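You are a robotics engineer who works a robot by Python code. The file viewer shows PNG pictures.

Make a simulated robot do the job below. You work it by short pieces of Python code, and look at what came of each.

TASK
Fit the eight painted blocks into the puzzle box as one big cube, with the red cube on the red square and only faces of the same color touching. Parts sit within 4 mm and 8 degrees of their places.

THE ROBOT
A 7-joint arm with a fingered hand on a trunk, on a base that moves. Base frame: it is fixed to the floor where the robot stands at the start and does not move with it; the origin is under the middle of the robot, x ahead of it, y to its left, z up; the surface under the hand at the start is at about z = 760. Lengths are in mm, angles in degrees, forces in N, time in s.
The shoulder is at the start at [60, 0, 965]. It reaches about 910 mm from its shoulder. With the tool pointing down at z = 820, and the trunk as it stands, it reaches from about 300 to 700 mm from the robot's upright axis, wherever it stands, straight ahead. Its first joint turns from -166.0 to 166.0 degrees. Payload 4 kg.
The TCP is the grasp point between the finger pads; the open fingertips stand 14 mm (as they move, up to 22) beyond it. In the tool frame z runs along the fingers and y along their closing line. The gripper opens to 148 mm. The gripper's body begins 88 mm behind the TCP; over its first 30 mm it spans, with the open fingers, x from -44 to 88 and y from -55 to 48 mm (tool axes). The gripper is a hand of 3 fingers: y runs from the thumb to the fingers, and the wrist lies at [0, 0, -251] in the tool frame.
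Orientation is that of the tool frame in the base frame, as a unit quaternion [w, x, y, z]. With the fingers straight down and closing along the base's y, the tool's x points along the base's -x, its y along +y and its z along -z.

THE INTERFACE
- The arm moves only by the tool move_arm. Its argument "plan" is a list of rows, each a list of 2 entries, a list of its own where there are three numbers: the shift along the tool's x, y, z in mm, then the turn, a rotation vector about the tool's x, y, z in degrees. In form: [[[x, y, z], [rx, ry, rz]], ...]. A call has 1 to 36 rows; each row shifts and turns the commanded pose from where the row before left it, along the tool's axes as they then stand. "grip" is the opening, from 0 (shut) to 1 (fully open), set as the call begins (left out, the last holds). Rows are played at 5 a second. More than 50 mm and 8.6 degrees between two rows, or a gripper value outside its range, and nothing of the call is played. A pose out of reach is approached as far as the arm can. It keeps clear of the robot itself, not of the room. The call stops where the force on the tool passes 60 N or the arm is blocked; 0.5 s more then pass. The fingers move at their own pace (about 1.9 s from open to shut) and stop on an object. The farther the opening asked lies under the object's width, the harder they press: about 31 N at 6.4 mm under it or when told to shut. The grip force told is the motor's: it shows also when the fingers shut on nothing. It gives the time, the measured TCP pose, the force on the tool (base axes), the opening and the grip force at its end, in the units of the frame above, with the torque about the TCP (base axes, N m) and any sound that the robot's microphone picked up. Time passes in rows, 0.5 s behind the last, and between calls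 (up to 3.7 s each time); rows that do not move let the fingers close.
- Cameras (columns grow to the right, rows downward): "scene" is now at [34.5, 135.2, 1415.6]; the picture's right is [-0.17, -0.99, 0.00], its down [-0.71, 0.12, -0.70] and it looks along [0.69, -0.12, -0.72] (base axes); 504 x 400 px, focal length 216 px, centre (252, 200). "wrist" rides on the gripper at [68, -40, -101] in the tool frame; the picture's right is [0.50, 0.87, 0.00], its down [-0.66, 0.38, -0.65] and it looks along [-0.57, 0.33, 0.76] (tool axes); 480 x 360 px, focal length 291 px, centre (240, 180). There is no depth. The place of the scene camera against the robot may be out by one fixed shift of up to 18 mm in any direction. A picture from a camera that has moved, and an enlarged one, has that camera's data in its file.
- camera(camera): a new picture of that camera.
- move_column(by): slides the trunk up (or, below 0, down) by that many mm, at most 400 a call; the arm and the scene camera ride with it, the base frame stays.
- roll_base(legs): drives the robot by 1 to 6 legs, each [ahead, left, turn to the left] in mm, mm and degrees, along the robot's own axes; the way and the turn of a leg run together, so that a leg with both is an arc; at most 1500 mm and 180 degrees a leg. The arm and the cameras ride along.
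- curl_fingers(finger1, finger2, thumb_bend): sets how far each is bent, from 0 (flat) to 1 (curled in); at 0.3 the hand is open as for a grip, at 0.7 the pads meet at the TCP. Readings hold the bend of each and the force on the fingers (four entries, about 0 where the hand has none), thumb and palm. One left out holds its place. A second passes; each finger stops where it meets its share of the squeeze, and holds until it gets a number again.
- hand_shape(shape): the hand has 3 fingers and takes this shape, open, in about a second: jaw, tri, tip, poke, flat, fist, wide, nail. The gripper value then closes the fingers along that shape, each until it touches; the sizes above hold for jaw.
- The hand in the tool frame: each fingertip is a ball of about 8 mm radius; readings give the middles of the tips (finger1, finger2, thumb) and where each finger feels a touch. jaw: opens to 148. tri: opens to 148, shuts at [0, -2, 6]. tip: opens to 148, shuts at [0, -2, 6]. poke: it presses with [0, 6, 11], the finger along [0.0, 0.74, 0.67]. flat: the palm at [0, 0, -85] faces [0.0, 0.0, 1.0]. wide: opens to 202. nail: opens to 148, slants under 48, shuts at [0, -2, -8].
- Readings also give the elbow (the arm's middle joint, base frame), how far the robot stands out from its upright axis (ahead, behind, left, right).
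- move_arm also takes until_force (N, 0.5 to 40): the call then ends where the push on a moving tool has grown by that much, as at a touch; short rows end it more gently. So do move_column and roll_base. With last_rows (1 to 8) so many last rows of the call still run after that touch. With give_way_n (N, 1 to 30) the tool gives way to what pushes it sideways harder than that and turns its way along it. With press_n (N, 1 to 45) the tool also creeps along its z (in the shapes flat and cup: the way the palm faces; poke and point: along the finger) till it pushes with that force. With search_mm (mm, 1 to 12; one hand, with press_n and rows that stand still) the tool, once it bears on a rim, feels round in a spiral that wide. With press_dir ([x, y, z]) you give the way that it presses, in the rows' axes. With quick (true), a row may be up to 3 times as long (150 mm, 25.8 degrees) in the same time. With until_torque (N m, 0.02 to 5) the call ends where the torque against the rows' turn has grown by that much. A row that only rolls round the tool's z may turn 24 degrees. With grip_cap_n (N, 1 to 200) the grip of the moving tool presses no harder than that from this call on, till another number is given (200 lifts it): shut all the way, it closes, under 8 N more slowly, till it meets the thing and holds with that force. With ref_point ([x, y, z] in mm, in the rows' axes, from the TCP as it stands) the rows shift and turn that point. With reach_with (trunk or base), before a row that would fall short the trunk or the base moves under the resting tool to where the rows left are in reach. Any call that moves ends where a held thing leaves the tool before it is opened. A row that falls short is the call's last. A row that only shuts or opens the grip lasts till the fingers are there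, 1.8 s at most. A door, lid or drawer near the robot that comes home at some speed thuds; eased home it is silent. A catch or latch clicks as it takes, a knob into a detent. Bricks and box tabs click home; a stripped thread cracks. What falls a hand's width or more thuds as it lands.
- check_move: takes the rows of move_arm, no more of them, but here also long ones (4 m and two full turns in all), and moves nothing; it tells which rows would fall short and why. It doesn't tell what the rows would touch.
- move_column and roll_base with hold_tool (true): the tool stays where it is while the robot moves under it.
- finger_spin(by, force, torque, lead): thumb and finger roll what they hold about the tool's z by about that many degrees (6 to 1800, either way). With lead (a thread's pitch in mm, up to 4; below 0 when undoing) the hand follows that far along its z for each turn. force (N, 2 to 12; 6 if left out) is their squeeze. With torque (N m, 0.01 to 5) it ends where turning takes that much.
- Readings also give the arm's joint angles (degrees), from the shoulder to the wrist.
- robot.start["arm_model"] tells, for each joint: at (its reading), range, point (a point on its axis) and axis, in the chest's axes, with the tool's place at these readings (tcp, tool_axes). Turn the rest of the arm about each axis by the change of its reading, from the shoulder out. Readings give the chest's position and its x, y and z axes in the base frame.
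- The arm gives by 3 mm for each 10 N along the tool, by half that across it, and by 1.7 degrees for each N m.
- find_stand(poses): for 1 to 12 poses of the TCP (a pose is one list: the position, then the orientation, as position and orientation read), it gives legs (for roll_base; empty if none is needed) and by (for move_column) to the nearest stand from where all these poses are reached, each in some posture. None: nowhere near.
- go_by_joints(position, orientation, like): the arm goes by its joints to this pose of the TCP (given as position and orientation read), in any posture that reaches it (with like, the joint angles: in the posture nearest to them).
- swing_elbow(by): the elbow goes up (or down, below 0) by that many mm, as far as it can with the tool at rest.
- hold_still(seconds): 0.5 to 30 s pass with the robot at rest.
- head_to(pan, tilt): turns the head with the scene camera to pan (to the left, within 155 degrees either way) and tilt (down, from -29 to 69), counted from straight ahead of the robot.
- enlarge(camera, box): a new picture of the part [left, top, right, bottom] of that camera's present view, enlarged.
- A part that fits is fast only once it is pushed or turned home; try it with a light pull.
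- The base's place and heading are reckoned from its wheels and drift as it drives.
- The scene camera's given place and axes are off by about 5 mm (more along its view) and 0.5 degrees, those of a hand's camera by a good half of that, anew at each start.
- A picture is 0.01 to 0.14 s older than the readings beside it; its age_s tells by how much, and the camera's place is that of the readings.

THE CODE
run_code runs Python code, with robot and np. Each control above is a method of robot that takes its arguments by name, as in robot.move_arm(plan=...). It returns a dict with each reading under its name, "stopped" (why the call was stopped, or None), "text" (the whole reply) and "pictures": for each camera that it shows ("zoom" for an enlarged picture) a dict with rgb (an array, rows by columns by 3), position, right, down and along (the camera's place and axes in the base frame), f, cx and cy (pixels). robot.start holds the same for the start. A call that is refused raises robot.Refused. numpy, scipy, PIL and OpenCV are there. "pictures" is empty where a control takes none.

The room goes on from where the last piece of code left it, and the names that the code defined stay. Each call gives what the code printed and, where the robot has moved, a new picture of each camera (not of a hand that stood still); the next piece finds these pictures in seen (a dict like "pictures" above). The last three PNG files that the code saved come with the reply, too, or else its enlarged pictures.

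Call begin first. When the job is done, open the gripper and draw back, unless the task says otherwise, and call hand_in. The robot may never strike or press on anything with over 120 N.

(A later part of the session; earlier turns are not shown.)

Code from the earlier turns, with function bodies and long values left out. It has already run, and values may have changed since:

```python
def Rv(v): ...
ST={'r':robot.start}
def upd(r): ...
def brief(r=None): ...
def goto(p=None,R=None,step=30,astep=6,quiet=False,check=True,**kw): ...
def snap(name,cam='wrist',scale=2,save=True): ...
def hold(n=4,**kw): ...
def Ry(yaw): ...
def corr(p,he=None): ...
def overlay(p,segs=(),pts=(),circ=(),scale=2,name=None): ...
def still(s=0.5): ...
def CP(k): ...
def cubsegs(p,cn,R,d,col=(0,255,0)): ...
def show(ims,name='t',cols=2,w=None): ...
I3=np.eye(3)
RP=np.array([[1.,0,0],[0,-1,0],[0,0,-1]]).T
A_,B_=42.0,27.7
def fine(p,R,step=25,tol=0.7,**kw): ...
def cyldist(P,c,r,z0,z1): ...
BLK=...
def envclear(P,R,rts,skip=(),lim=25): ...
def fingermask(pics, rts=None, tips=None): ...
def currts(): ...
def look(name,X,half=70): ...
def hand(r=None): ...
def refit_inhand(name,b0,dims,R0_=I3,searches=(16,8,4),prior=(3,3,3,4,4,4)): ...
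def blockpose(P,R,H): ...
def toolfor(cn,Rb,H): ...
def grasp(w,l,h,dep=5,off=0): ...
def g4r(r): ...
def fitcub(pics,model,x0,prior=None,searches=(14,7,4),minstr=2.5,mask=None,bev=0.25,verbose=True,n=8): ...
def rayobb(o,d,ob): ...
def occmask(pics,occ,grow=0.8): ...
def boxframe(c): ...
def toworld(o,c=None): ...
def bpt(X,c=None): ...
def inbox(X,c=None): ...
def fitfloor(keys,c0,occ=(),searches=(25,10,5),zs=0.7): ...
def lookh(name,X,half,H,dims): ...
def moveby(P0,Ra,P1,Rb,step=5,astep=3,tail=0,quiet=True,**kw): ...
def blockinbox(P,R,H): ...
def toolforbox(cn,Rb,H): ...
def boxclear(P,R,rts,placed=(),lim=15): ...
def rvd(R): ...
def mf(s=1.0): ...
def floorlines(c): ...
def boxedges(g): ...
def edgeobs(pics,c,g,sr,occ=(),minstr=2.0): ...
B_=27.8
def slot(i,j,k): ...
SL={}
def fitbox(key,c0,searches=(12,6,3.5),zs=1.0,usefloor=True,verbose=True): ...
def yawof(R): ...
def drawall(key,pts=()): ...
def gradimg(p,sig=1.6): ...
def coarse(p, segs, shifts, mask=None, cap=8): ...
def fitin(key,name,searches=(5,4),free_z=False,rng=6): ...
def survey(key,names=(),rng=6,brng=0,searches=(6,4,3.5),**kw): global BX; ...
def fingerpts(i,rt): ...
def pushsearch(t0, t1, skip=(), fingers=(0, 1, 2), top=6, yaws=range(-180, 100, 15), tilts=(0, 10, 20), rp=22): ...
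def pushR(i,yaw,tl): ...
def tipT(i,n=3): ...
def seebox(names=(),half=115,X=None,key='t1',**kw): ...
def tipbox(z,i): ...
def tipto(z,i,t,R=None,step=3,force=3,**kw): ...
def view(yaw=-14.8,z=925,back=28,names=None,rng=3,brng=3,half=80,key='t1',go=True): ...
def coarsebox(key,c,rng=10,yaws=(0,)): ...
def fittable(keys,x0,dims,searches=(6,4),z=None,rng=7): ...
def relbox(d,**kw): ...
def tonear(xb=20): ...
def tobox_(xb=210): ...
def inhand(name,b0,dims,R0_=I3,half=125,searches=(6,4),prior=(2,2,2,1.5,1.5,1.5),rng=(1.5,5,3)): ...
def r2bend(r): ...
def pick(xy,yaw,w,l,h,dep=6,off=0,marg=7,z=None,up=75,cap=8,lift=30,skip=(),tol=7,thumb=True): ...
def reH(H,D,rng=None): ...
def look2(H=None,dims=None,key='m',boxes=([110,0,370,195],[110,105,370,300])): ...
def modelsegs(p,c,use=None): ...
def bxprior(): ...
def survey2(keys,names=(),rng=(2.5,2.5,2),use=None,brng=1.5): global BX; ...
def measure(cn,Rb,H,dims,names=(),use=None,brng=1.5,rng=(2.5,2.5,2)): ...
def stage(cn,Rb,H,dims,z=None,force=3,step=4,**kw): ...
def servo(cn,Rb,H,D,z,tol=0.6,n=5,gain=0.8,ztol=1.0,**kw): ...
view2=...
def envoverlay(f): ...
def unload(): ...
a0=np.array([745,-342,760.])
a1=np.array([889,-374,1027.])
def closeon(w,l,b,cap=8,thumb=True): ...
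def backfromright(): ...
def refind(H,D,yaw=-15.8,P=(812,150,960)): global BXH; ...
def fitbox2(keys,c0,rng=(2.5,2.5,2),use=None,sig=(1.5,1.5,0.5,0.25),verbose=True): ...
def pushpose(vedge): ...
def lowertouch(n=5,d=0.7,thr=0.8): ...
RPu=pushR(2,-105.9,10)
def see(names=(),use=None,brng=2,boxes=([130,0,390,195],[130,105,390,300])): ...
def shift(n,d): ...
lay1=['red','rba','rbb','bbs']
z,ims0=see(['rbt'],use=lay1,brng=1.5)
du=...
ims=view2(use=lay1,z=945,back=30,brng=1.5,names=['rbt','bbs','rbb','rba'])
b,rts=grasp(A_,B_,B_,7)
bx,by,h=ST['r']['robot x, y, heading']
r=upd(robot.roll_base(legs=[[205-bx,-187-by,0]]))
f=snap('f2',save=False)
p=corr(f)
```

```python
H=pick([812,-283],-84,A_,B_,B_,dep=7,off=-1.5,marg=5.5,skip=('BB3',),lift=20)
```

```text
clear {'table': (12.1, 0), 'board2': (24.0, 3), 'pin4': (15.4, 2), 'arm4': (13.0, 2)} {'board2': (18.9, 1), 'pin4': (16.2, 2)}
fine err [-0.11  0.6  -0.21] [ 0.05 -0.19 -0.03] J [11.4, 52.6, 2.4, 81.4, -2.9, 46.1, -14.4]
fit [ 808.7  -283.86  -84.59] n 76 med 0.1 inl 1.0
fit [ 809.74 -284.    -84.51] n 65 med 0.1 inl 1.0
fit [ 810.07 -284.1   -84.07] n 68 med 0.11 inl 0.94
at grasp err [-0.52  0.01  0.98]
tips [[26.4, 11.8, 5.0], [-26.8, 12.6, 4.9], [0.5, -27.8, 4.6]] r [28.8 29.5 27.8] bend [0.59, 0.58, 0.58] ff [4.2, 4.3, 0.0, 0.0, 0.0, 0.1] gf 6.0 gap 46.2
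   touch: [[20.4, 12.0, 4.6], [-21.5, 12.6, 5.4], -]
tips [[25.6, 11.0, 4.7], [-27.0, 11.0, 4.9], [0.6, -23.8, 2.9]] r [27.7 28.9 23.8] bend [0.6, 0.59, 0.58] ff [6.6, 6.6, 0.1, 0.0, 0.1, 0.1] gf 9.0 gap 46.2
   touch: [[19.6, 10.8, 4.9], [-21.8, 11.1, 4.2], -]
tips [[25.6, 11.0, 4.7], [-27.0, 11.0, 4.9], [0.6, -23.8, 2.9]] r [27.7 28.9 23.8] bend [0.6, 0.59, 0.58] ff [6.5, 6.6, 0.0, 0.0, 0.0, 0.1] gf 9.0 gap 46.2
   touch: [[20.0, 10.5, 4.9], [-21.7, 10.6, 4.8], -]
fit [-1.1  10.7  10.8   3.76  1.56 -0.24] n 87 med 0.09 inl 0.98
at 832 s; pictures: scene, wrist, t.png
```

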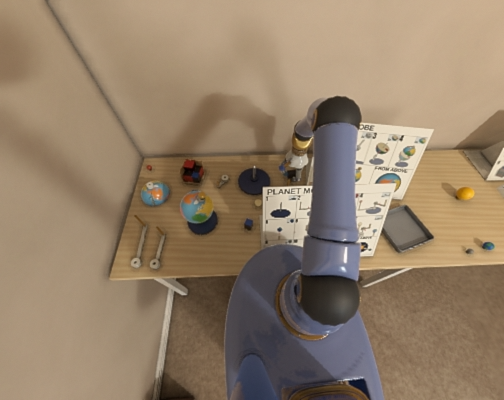

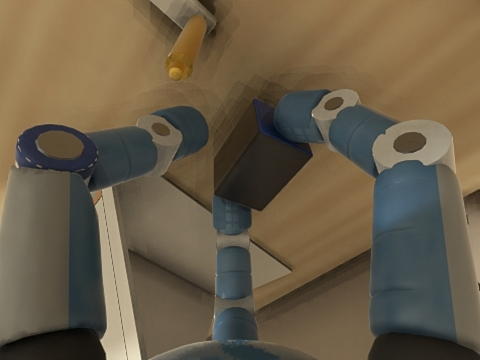

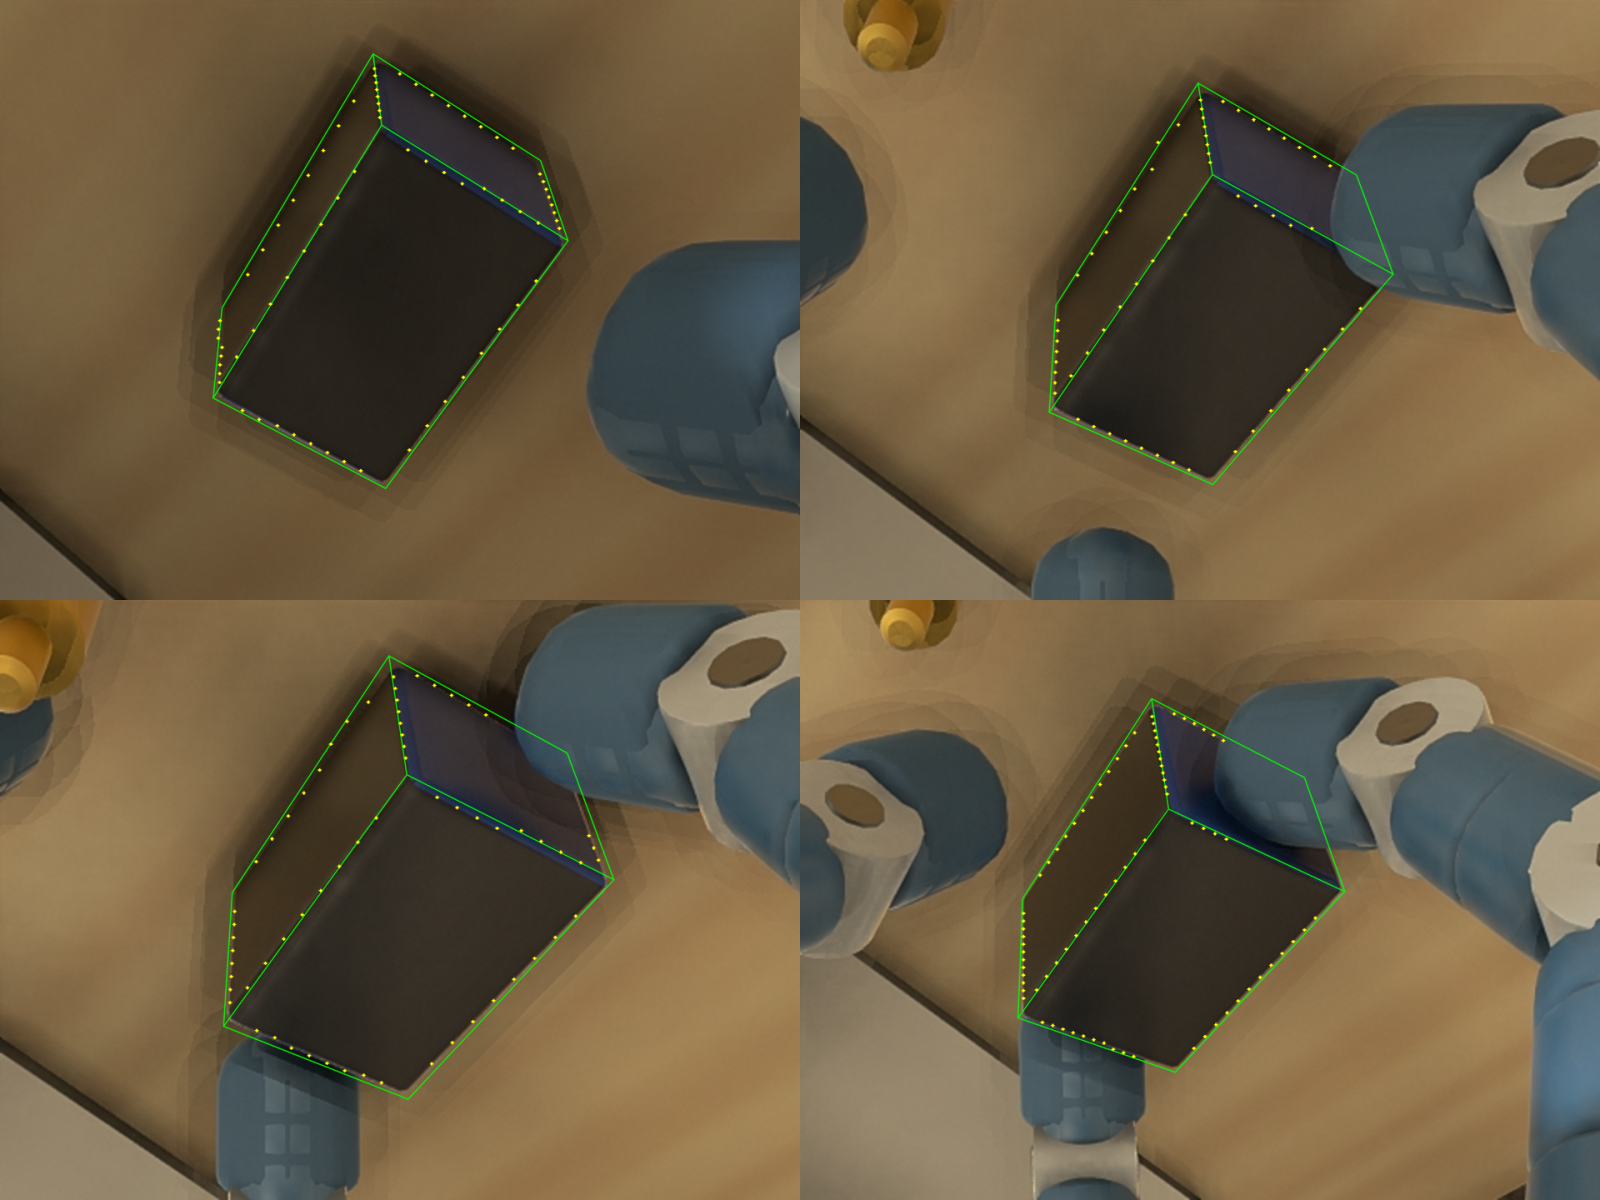

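```python
del BLK['BB3']; D=[A_,B_,B_]
backfromright()
H,z=refind(H,D,P=(812,145,970))
for u,v in [(51,58),(51,61),(52,63),(53,64)]:
    for tl in (0,8):
        P,R=toolforbox(np.array([u,v,42+13.9]),RP,H); R2=R@Rv([tl,0,0])
        pin=P+R@np.array([0,11,5]); P2=pin-R2@np.array([0,11,5])
        print(u,v,tl,R2[:,2],boxclear(P2,R2,[35,35,26],list(SL),lim=12))
```

```text
t 844.4 stop None p [740.7, 66.7, 1110.8] y [ 0.93  0.36 -0.  ] z [-0. -0. -1.] F [-0.6, 0.0, 0.2] gap 46.2 gf 8.7 J [-1.1, 22.0, 8.0, 87.6, -3.4, 70.7, -10.9]
[211.1, 1.6, 0.5]
fit [-1.   10.71 10.65  0.01  0.29 -0.17] n 87 med 0.07 inl 1.0
tips [[25.6, 11.0, 4.7], [-27.0, 11.0, 4.9], [0.6, -23.8, 2.9]] r [27.7 28.9 23.8] bend [0.6, 0.59, 0.58] ff [6.6, 6.6, 0.1, 0.0, 0.0, 0.0] gf 8.9 gap 46.2
   touch: [[19.2, 10.9, 4.6], [-21.9, 11.5, 4.7], -]
[-1.   10.71 10.65  3.78  1.85 -0.42]
box [848.43 158.17 765.71 164.02] n 350 med 0.23 score 3.77
51 58 0 [ 0.05  0.05 -1.  ] {'wallX': (5.0, 1), 'rbb': (11.9, 1), 'rbt': (-2.7, 1)}
51 58 8 [ 0.01 -0.08 -1.  ] {'wallX': (4.0, 1), 'rbb': (11.0, 1), 'rbt': (-4.4, 1)}
51 61 0 [ 0.05  0.05 -1.  ] {'wallX': (5.0, 1), 'rbb': (11.9, 1), 'rbt': (0.2, 1)}
51 61 8 [ 0.01 -0.08 -1.  ] {'wallX': (4.0, 1), 'rbb': (11.0, 1), 'rbt': (-1.7, 1)}
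52 63 0 [ 0.05  0.05 -1.  ] {'wallX': (5.8, 1), 'rbb': (11.9, 1), 'rbt': (2.1, 1)}
52 63 8 [ 0.01 -0.08 -1.  ] {'wallX': (4.9, 1), 'rbb': (11.0, 1), 'rbt': (0.1, 1)}
53 64 0 [ 0.05  0.05 -1.  ] {'wallX': (6.7, 1), 'rbb': (11.9, 1), 'rbt': (3.0, 1)}
53 64 8 [ 0.01 -0.08 -1.  ] {'wallX': (5.7, 1), 'rbb': (11.0, 1), 'rbt': (1.1, 1)}
at 851 s; pictures: scene, wrist, t.png
```

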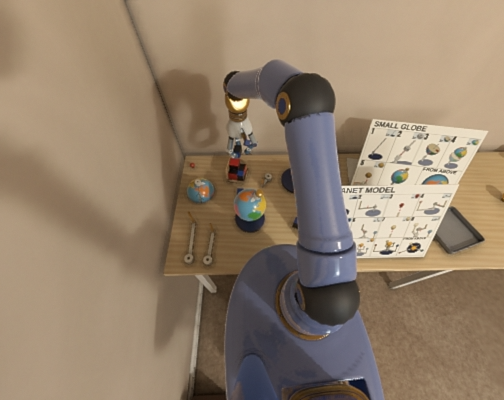

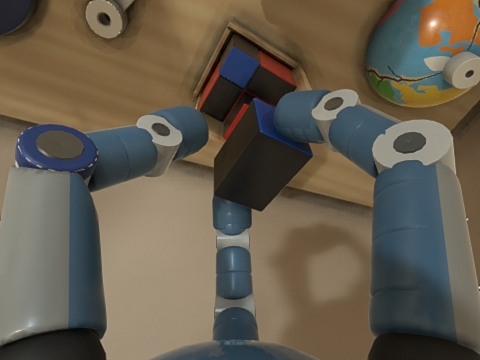

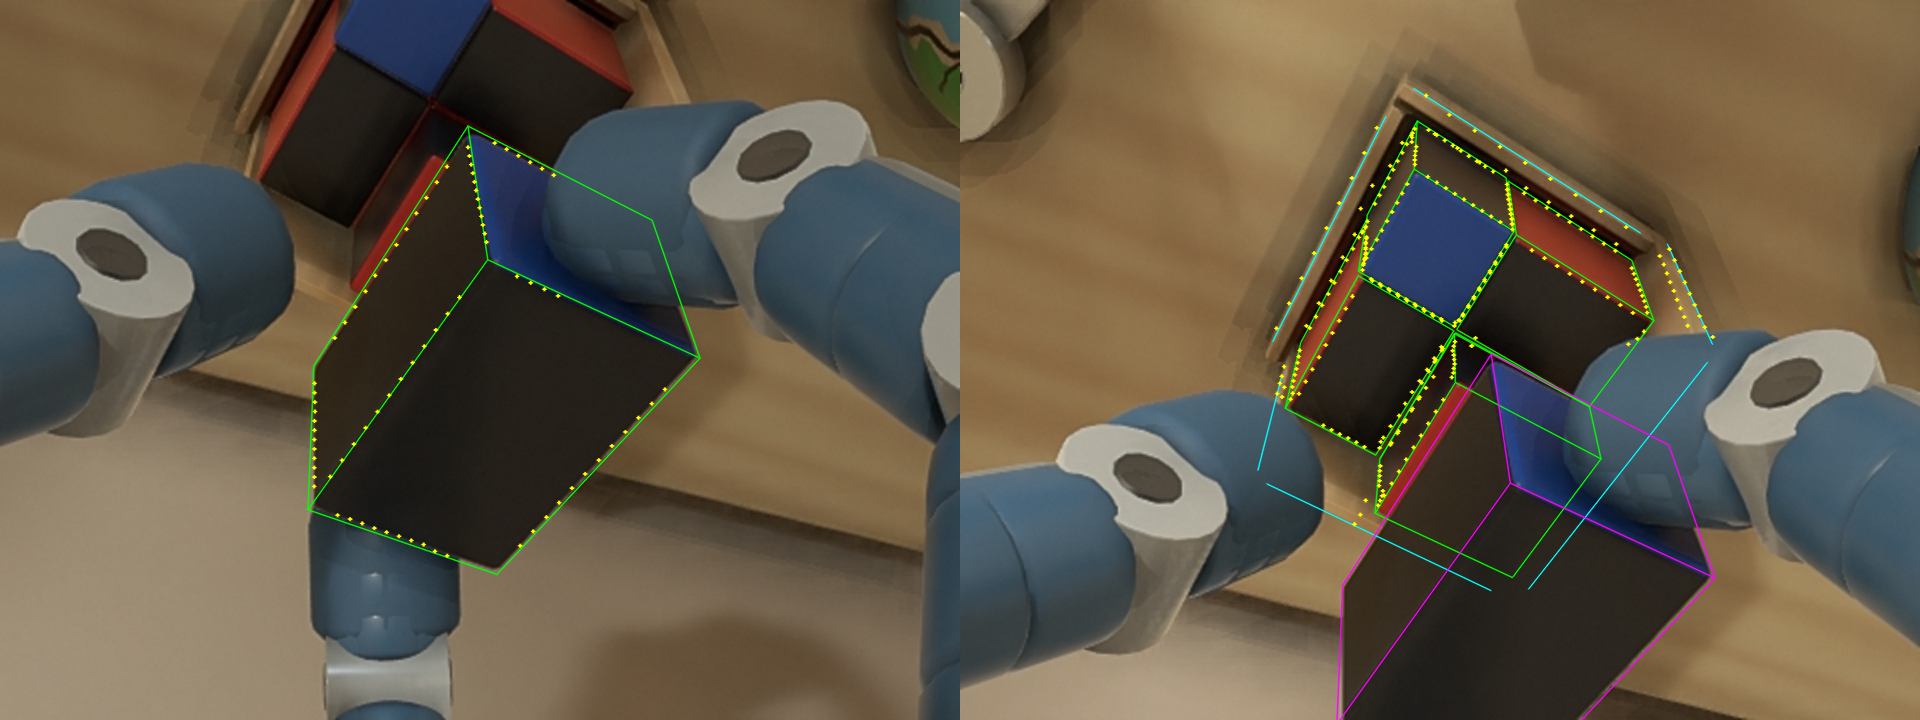

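```python
def setdown(name,cn,Rb,H,D,z,dimsbox,bend=(0.555,0.555,0.59),out=(0,2,20),app=(3,3)):
    z,ims0=stage(cn+[app[0],app[1],45],Rb,H,D,z,step=8)
    z,ims=stage(cn+[1,1,12],Rb,H,D,z,step=3)
    z,ims=servo(cn+[0,0,4],Rb,H,D,z,tol=.9,n=2)
    ok=lowertouch(11,.7)
    z,ims=measure(cn,Rb,H,D); hand()
    cb,Rm=blockinbox(*z['tool'],H)
    if ok and abs(cb[2]-cn[2])<2.5 and np.abs(cb[:2]-cn[:2]).max()<2.5:
        hold(3,grip=0,grip_cap_n=4)
        r=upd(robot.curl_fingers(finger1=bend[0],finger2=bend[1],thumb_bend=bend[2])); brief(); hand(); print(mf())
        old=list(SL); SL[name]=(np.array([cb[0],cb[1],cn[2]]),I3,np.array(dimsbox))
        relbox(out,step=3,until_force=3); relbox([3,3,40],step=12)
        hold(5,grip=0.8,grip_cap_n=8)
        ims=ims[:1]+view2(use=old,z=950,back=30,brng=5,names=[name])
    else: print('NOT RELEASED')
    show(ims); return z
z=setdown('bbb',np.array([52,63,42+13.9]),RP,H,D,z,[A_,B_,B_])
```

```text
box [848.36 159.03 765.83 163.99] n 255 med 0.12 score 3.56
held err [ 0.74  1.38 -0.86] [0.11 0.23 0.49] u 34.6..76.9 v 53.3..81.5 zmin 86.0 {}
box [848.88 158.83 768.   164.01] n 244 med 0.12 score 3.59
held err [ 0.12 -0.5  -0.55] [ 0.08  0.27 -0.08] u 32.0..74.2 v 49.5..77.4 zmin 53.3 {}
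box [849.41 158.27 766.87 163.98] n 244 med 0.1 score 3.7
held err [0.86 0.01 1.3 ] [-0.1  -0.16 -0.37] u 31.7..74.0 v 48.9..77.1 zmin 47.2 {'rbt': (6.0, 1)}
box [847.86 158.81 766.02 163.92] n 243 med 0.1 score 3.69
held err [-0.56 -0.49  0.37] [-0.09 -0.22  0.1 ] u 30.4..72.5 v 48.5..76.5 zmin 46.3 {'rbt': (5.0, 1)}
touch 5 [-0.94  0.22  1.6 ]
box [848.78 158.56 765.73 164.08] n 242 med 0.1 score 3.61
held err [-0.82  0.92  0.65] [-0.08 -0.22  0.08] u 30.1..72.2 v 50.0..77.9 zmin 42.6 {'rbt': (5.1, 1)}
tips [[25.8, 9.0, 3.9], [-27.0, 11.0, 4.9], [0.6, -23.8, 2.9]] r [26.8 28.9 23.8] bend [0.6, 0.59, 0.58] ff [7.2, 6.5, 0.0, 0.0, 0.0, 0.0] gf 9.0 gap 45.8
   touch: [[21.0, 10.1, 5.1], [-20.9, 11.3, 3.6], -]
t 885.9 stop None p [831.4, 129.6, 831.4] y [0.28 0.96 0.07] z [ 0.05  0.06 -1.  ] F [0.6, -1.1, 0.6] gap 38.0 gf 0.0 J [-1.6, 59.2, 15.5, 76.5, -15.4, 43.1, -52.8]
tips [[30.7, 15.4, 4.3], [-32.4, 15.6, 4.9], [-0.3, -28.4, 7.2]] r [34.3 35.9 28.4] bend [0.56, 0.55, 0.59] ff [0.0, 0.0, 0.0, 0.0, 0.1, 0.0] gf 0.0 gap 38.0
[ 0.08  0.2  -0.03]
box [849.27 159.02 766.27 164.01] n 332 med 0.11 score 3.66
bbb u 29.6..71.6 v 48.2..76.0 yaw 1.6 z 42.0 n 94 inl 0.7
at 894 s; pictures: scene, wrist, t.png
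```

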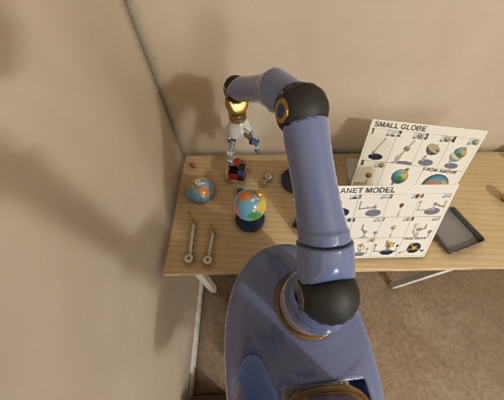

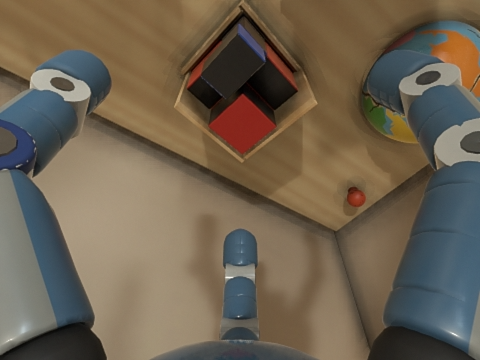

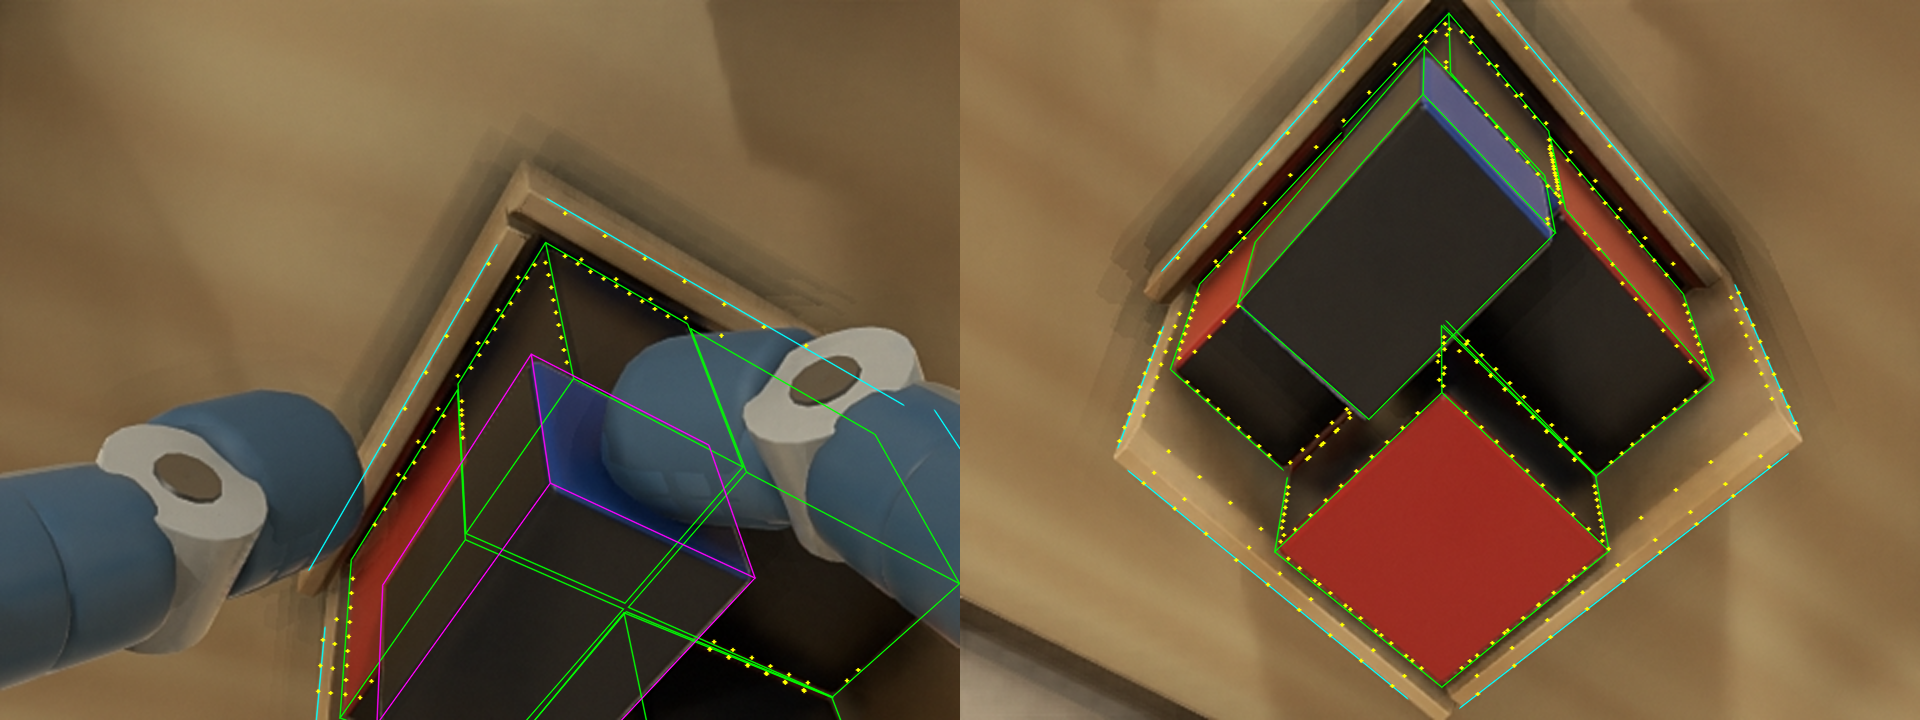

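```python
goto([812,135,990],Ry(-106),quiet=True)
upd(robot.curl_fingers(finger1=0.04,finger2=0.04,thumb_bend=0.58)); still(9); hand()
for t in ([88,64,61],[50,59,61]):
    P=bpt(t)-RPu@tipT(2); print({k:v for k,v in boxclear(P,RPu,currts(),list(SL),25).items() if v[1]!=2},envclear(P,RPu,currts(),skip=('box',)))
fine(bpt([90,64,105])-RPu@tipT(2),RPu,step=15,tol=2)
z,ims0=see(['bbb'],use=lay1+['rbt']); print(tipbox(z,2))
tipto(z,2,[87,64,60],RPu,step=4)
z,ims=see(['bbb'],use=lay1+['rbt']); print(tipbox(z,2)); hand(); show(ims0+ims)
```

```text
tips [[95.7, 54.5, -12.1], [-95.7, 54.4, -12.0], [0.2, -21.2, -7.4]] r [110.1 110.1  21.2] bend [0.04, 0.04, 0.58] ff [0.0, 0.1, 0.0, 0.1, 0.0, 0.2] gf 0.0 gap 107.0
{'wallY': (16.1, 0), 'rbt': (21.1, 0)} {}
{'wallY': (22.7, 0)} {}
fine err [1.43 1.28 0.38] [-0.06 -0.   -0.29] J [-20.2, 50.1, -6.0, 86.6, -1.4, 35.0, 33.8]
box [847.99 157.01 765.97 163.94] n 256 med 0.16 score 3.61
bbb u 28.9..70.9 v 47.7..75.5 yaw 0.9 z 42.0 n 79 inl 0.89
[ 88.07  63.88 107.55]
box [848.25 157.52 765.43 163.99] n 231 med 0.15 score 3.56
bbb u 29.2..71.2 v 47.4..75.2 yaw 0.6 z 42.0 n 87 inl 0.91
[87.42 61.39 62.36]
tips [[95.7, 54.5, -12.1], [-95.7, 54.4, -12.0], [1.0, -19.3, -10.0]] r [110.1 110.1  19.3] bend [0.04, 0.04, 0.58] ff [0.0, 0.0, 0.1, 0.0, 0.0, 0.0] gf 0.0 gap 106.4
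at 916 s; pictures: scene, wrist, t.png
```

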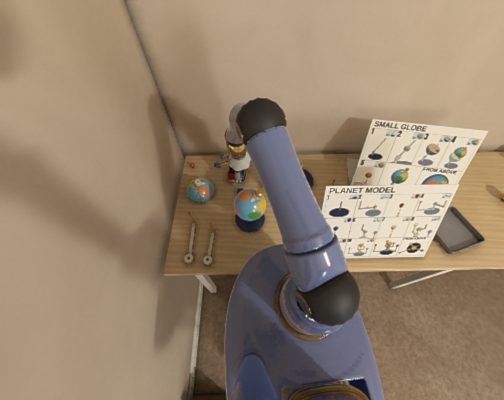

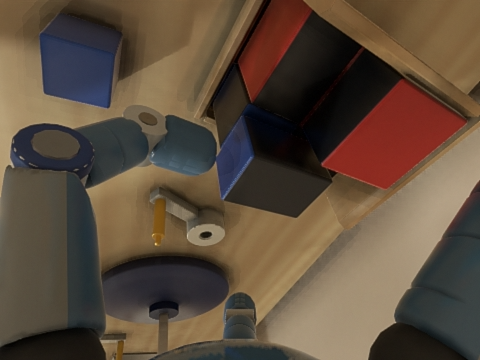

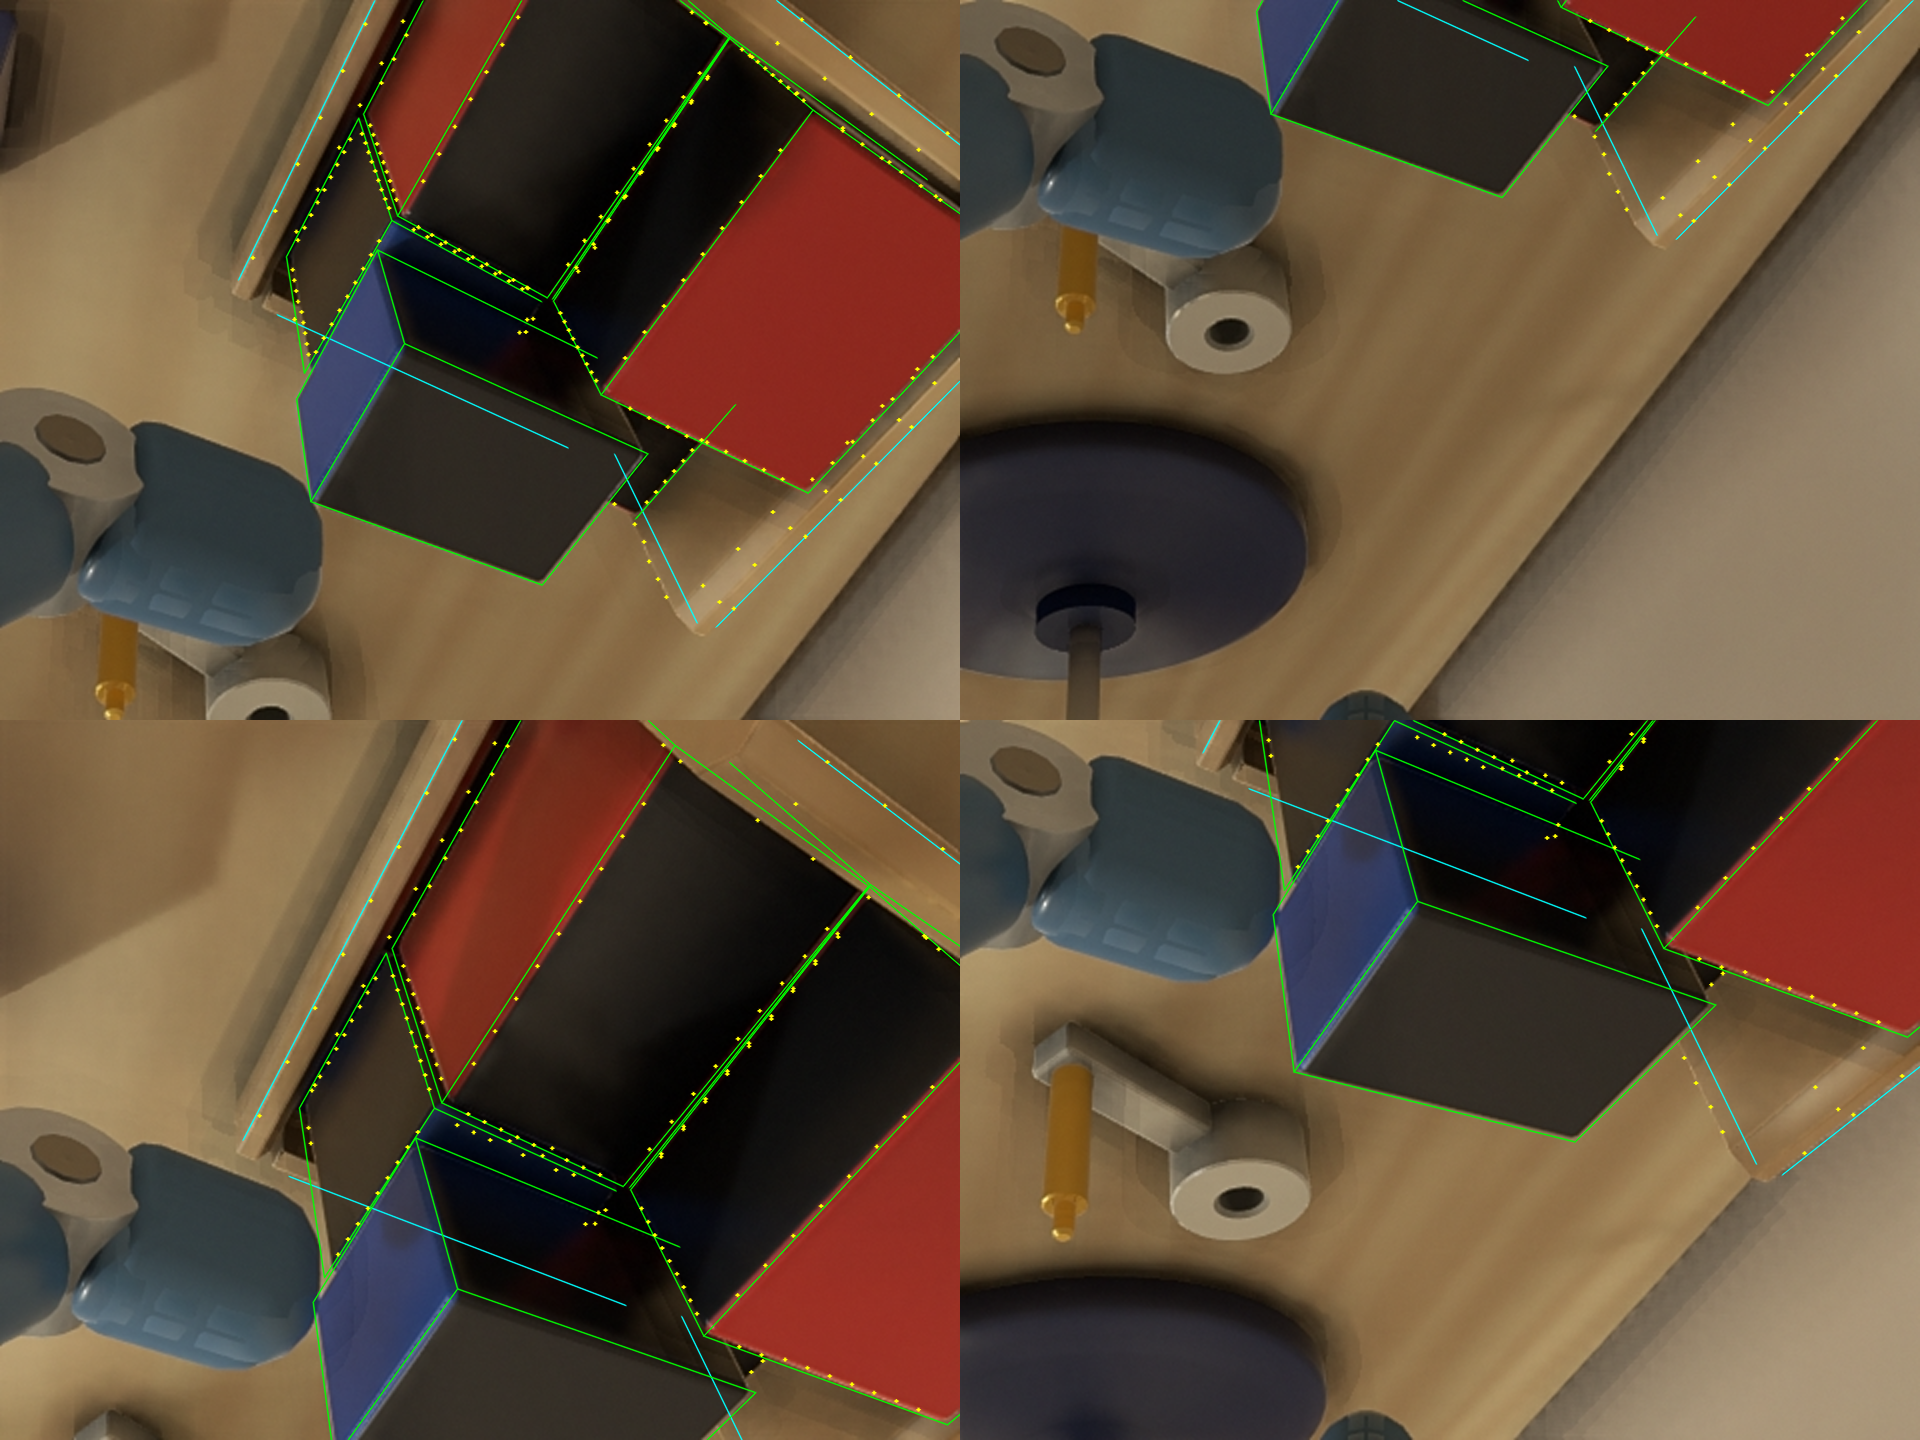

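```python
import inspect
z,ims=see(['bbb'],use=lay1+['rbt'],brng=4); print(tipbox(z,2)); show(ims)
```

```text
box [848.41 157.31 765.23 164.06] n 228 med 0.15 score 3.62
bbb u 29.2..71.2 v 47.4..75.2 yaw 0.4 z 42.0 n 87 inl 0.89
[88.38 61.95 62.11]
at 917 s; pictures: scene, wrist, t.png
```

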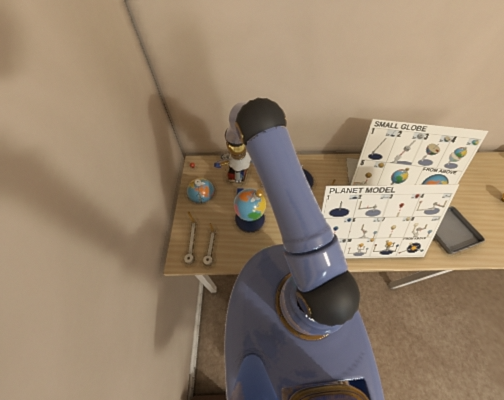

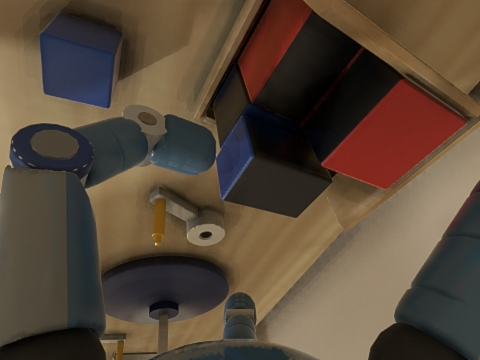

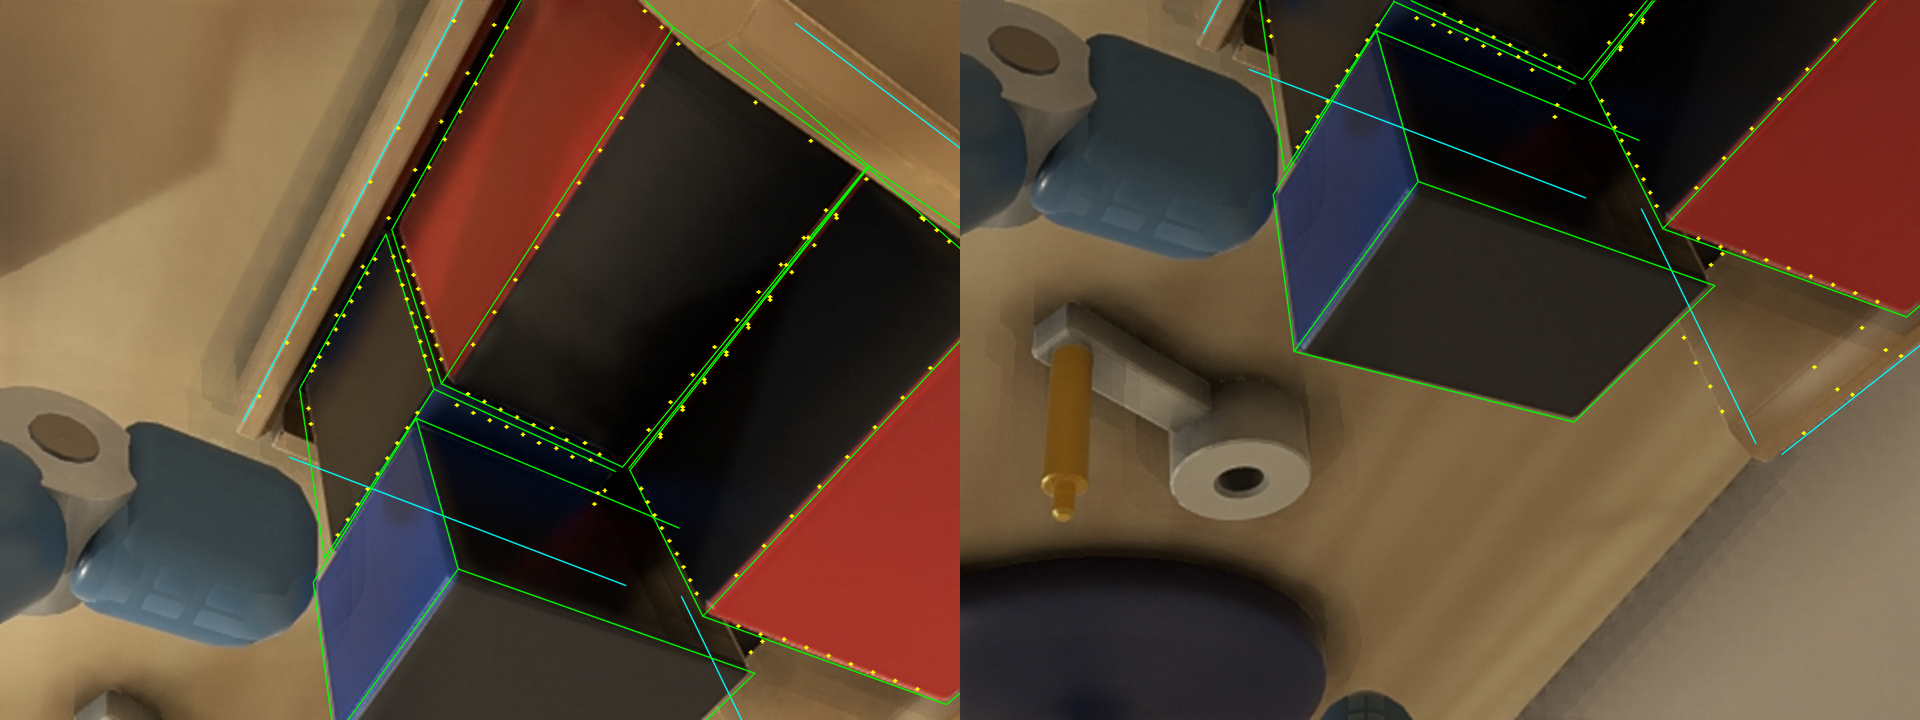

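```python
r=tipto(z,2,[81,63.3,60.8],step=2)
z,ims=see(['bbb'],use=lay1+['rbt'],brng=2); print(tipbox(z,2))
r=relbox([-13,-1.5,0],step=1.5,until_force=3); brief(); hand()
shift('bbb',[-11.5,-1.5,0])
z,ims=see(['bbb'],use=lay1+['rbt'],brng=4); print(tipbox(z,2)); show(ims)
```

```text
box [847.77 155.66 766.52 163.88] n 217 med 0.14 score 3.71
bbb u 28.8..70.8 v 47.7..75.5 yaw 0.9 z 42.0 n 80 inl 0.88
[81.65 63.61 60.57]
t 921.1 stop None p [837.0, 139.9, 819.3] y [ 0.95 -0.27  0.17] z [ 0.17 -0.05 -0.98] F [1.3, 0.6, -0.1] gap 107.0 gf 0.0 J [-18.8, 58.2, -5.7, 80.0, -0.9, 33.5, 33.4]
tips [[95.7, 54.5, -12.1], [-95.7, 54.4, -12.0], [0.2, -20.2, -9.7]] r [110.1 110.1  20.2] bend [0.04, 0.04, 0.58] ff [0.0, 0.0, 0.0, 0.0, 0.1, 0.1] gf 0.0 gap 107.0
box [849.34 155.36 765.81 164.16] n 202 med 0.13 score 3.65
bbb u 16.7..58.7 v 46.5..74.3 yaw 1.7 z 42.0 n 72 inl 0.92
[66.8  61.56 59.76]
at 922 s; pictures: scene, wrist, t.png
```

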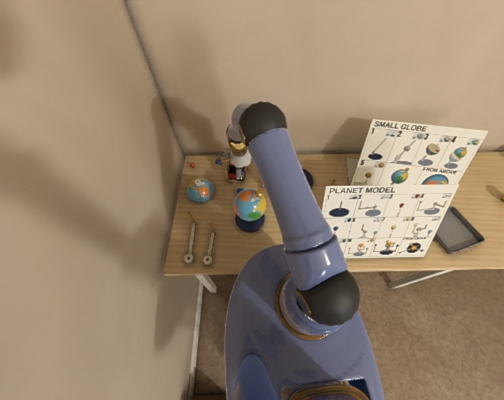

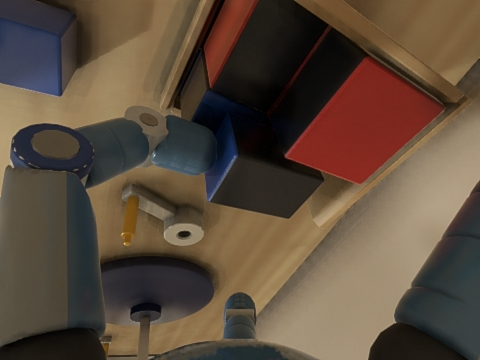

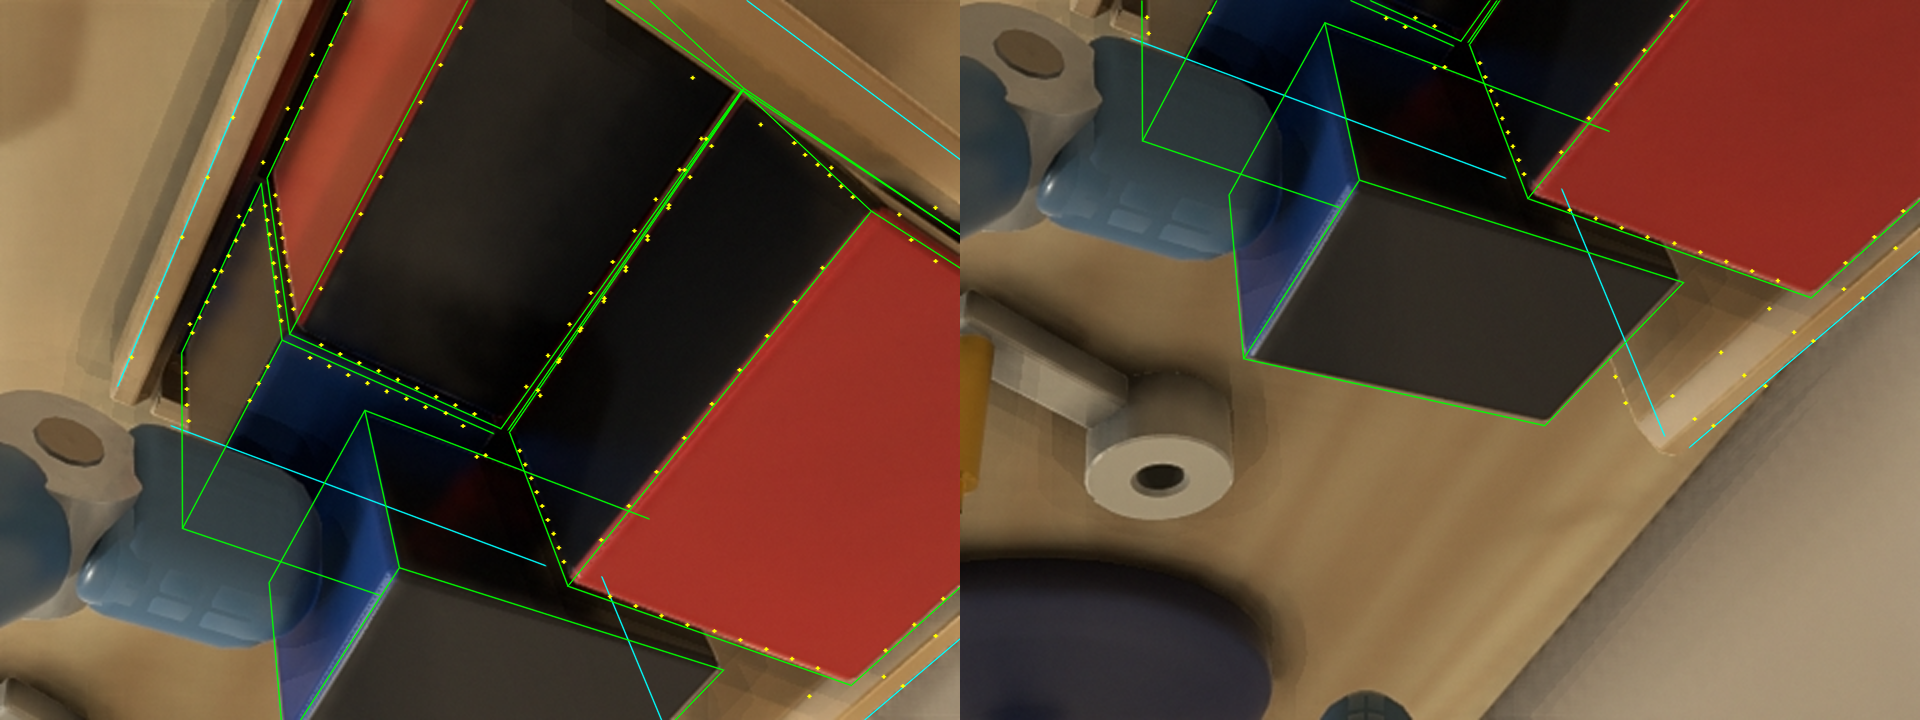

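```python
r=relbox([-11,-3.0,0.3],step=1.5,until_force=3); brief(); hand()
shift('bbb',[-11,-2.7,0])
z,ims=see(['bbb'],use=lay1+['rbt'],brng=4); print(tipbox(z,2)); show(ims)
```

```text
t 923.7 stop None p [849.6, 139.7, 819.7] y [ 0.95 -0.27  0.17] z [ 0.17 -0.05 -0.98] F [-0.6, 0.8, 0.0] gap 106.3 gf 0.1 J [-18.3, 59.6, -5.6, 76.8, -0.9, 35.4, 33.1]
tips [[95.7, 54.5, -12.1], [-95.7, 54.4, -12.0], [-0.3, -18.9, -9.1]] r [110.1 110.1  18.9] bend [0.04, 0.04, 0.59] ff [0.0, 0.0, 0.0, 0.0, 0.1, 0.0] gf 0.1 gap 106.3
box [847.47 156.62 765.76 164.03] n 215 med 0.12 score 3.56
bbb u 6.2..48.2 v 45.5..73.3 yaw 0.2 z 42.0 n 67 inl 0.94
[57.74 57.44 59.05]
at 924 s; pictures: scene, wrist, t.png
```

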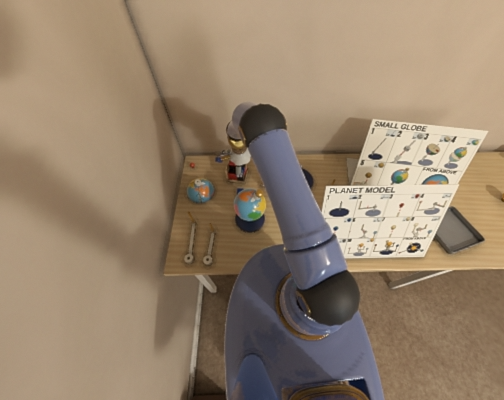

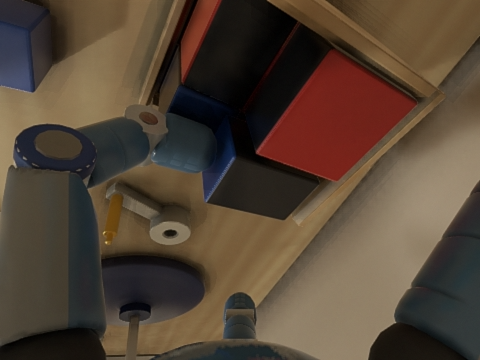

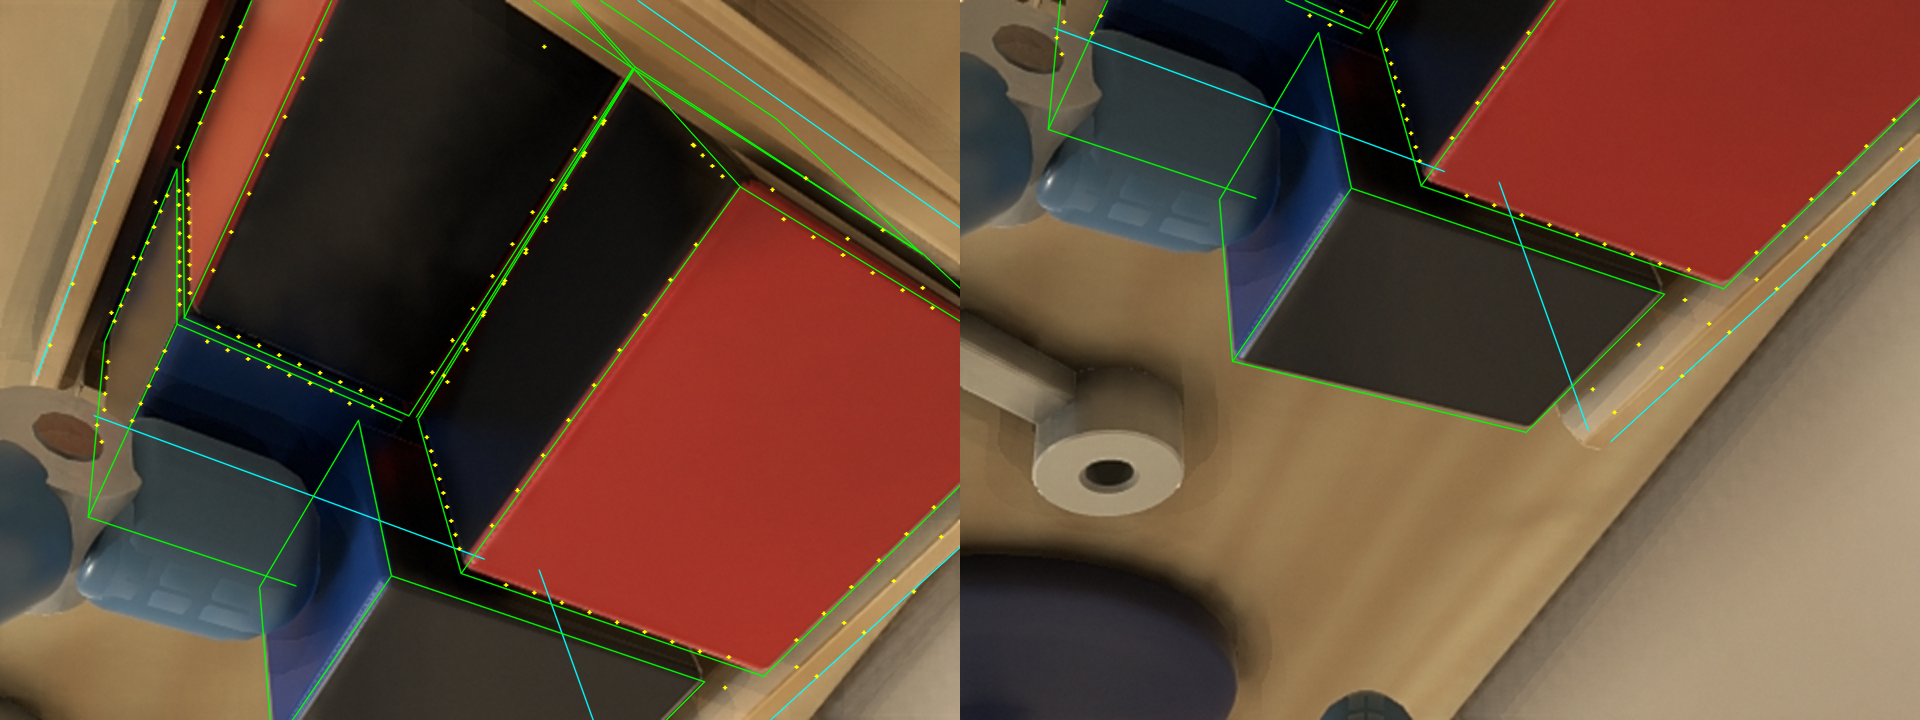

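```python
print(boxclear(*z['tool'],currts(),list(SL),lim=12))
r=relbox([-5.5,0,0.5],step=1.0,until_force=2); brief(); hand()
shift('bbb',[-5.3,0,0])
z,ims=see(['bbb'],use=lay1+['rbt'],brng=3); print(tipbox(z,2)); show(ims)
```

```text
{'rbb': (4.9, 2), 'rba': (7.2, 2), 'bbs': (-5.0, 2), 'bbb': (-0.9, 2)}
t 925.9 stop None p [856.4, 139.0, 820.7] y [ 0.95 -0.27  0.17] z [ 0.17 -0.05 -0.98] F [-0.6, -0.2, 0.9] gap 106.5 gf 0.0 J [-17.9, 60.4, -5.5, 74.8, -0.9, 36.5, 32.8]
tips [[95.7, 54.5, -12.1], [-95.7, 54.4, -12.0], [-0.2, -19.9, -8.6]] r [110.1 110.1  19.9] bend [0.04, 0.04, 0.58] ff [0.0, 0.0, 0.0, 0.0, 0.1, 0.0] gf 0.0 gap 106.5
box [846.79 157.85 766.55 163.84] n 229 med 0.16 score 3.47
bbb u -0.2..41.8 v 45.6..73.4 yaw 0.2 z 42.0 n 64 inl 0.97
[50.88 57.9  59.46]
at 926 s; pictures: scene, wrist, t.png
```

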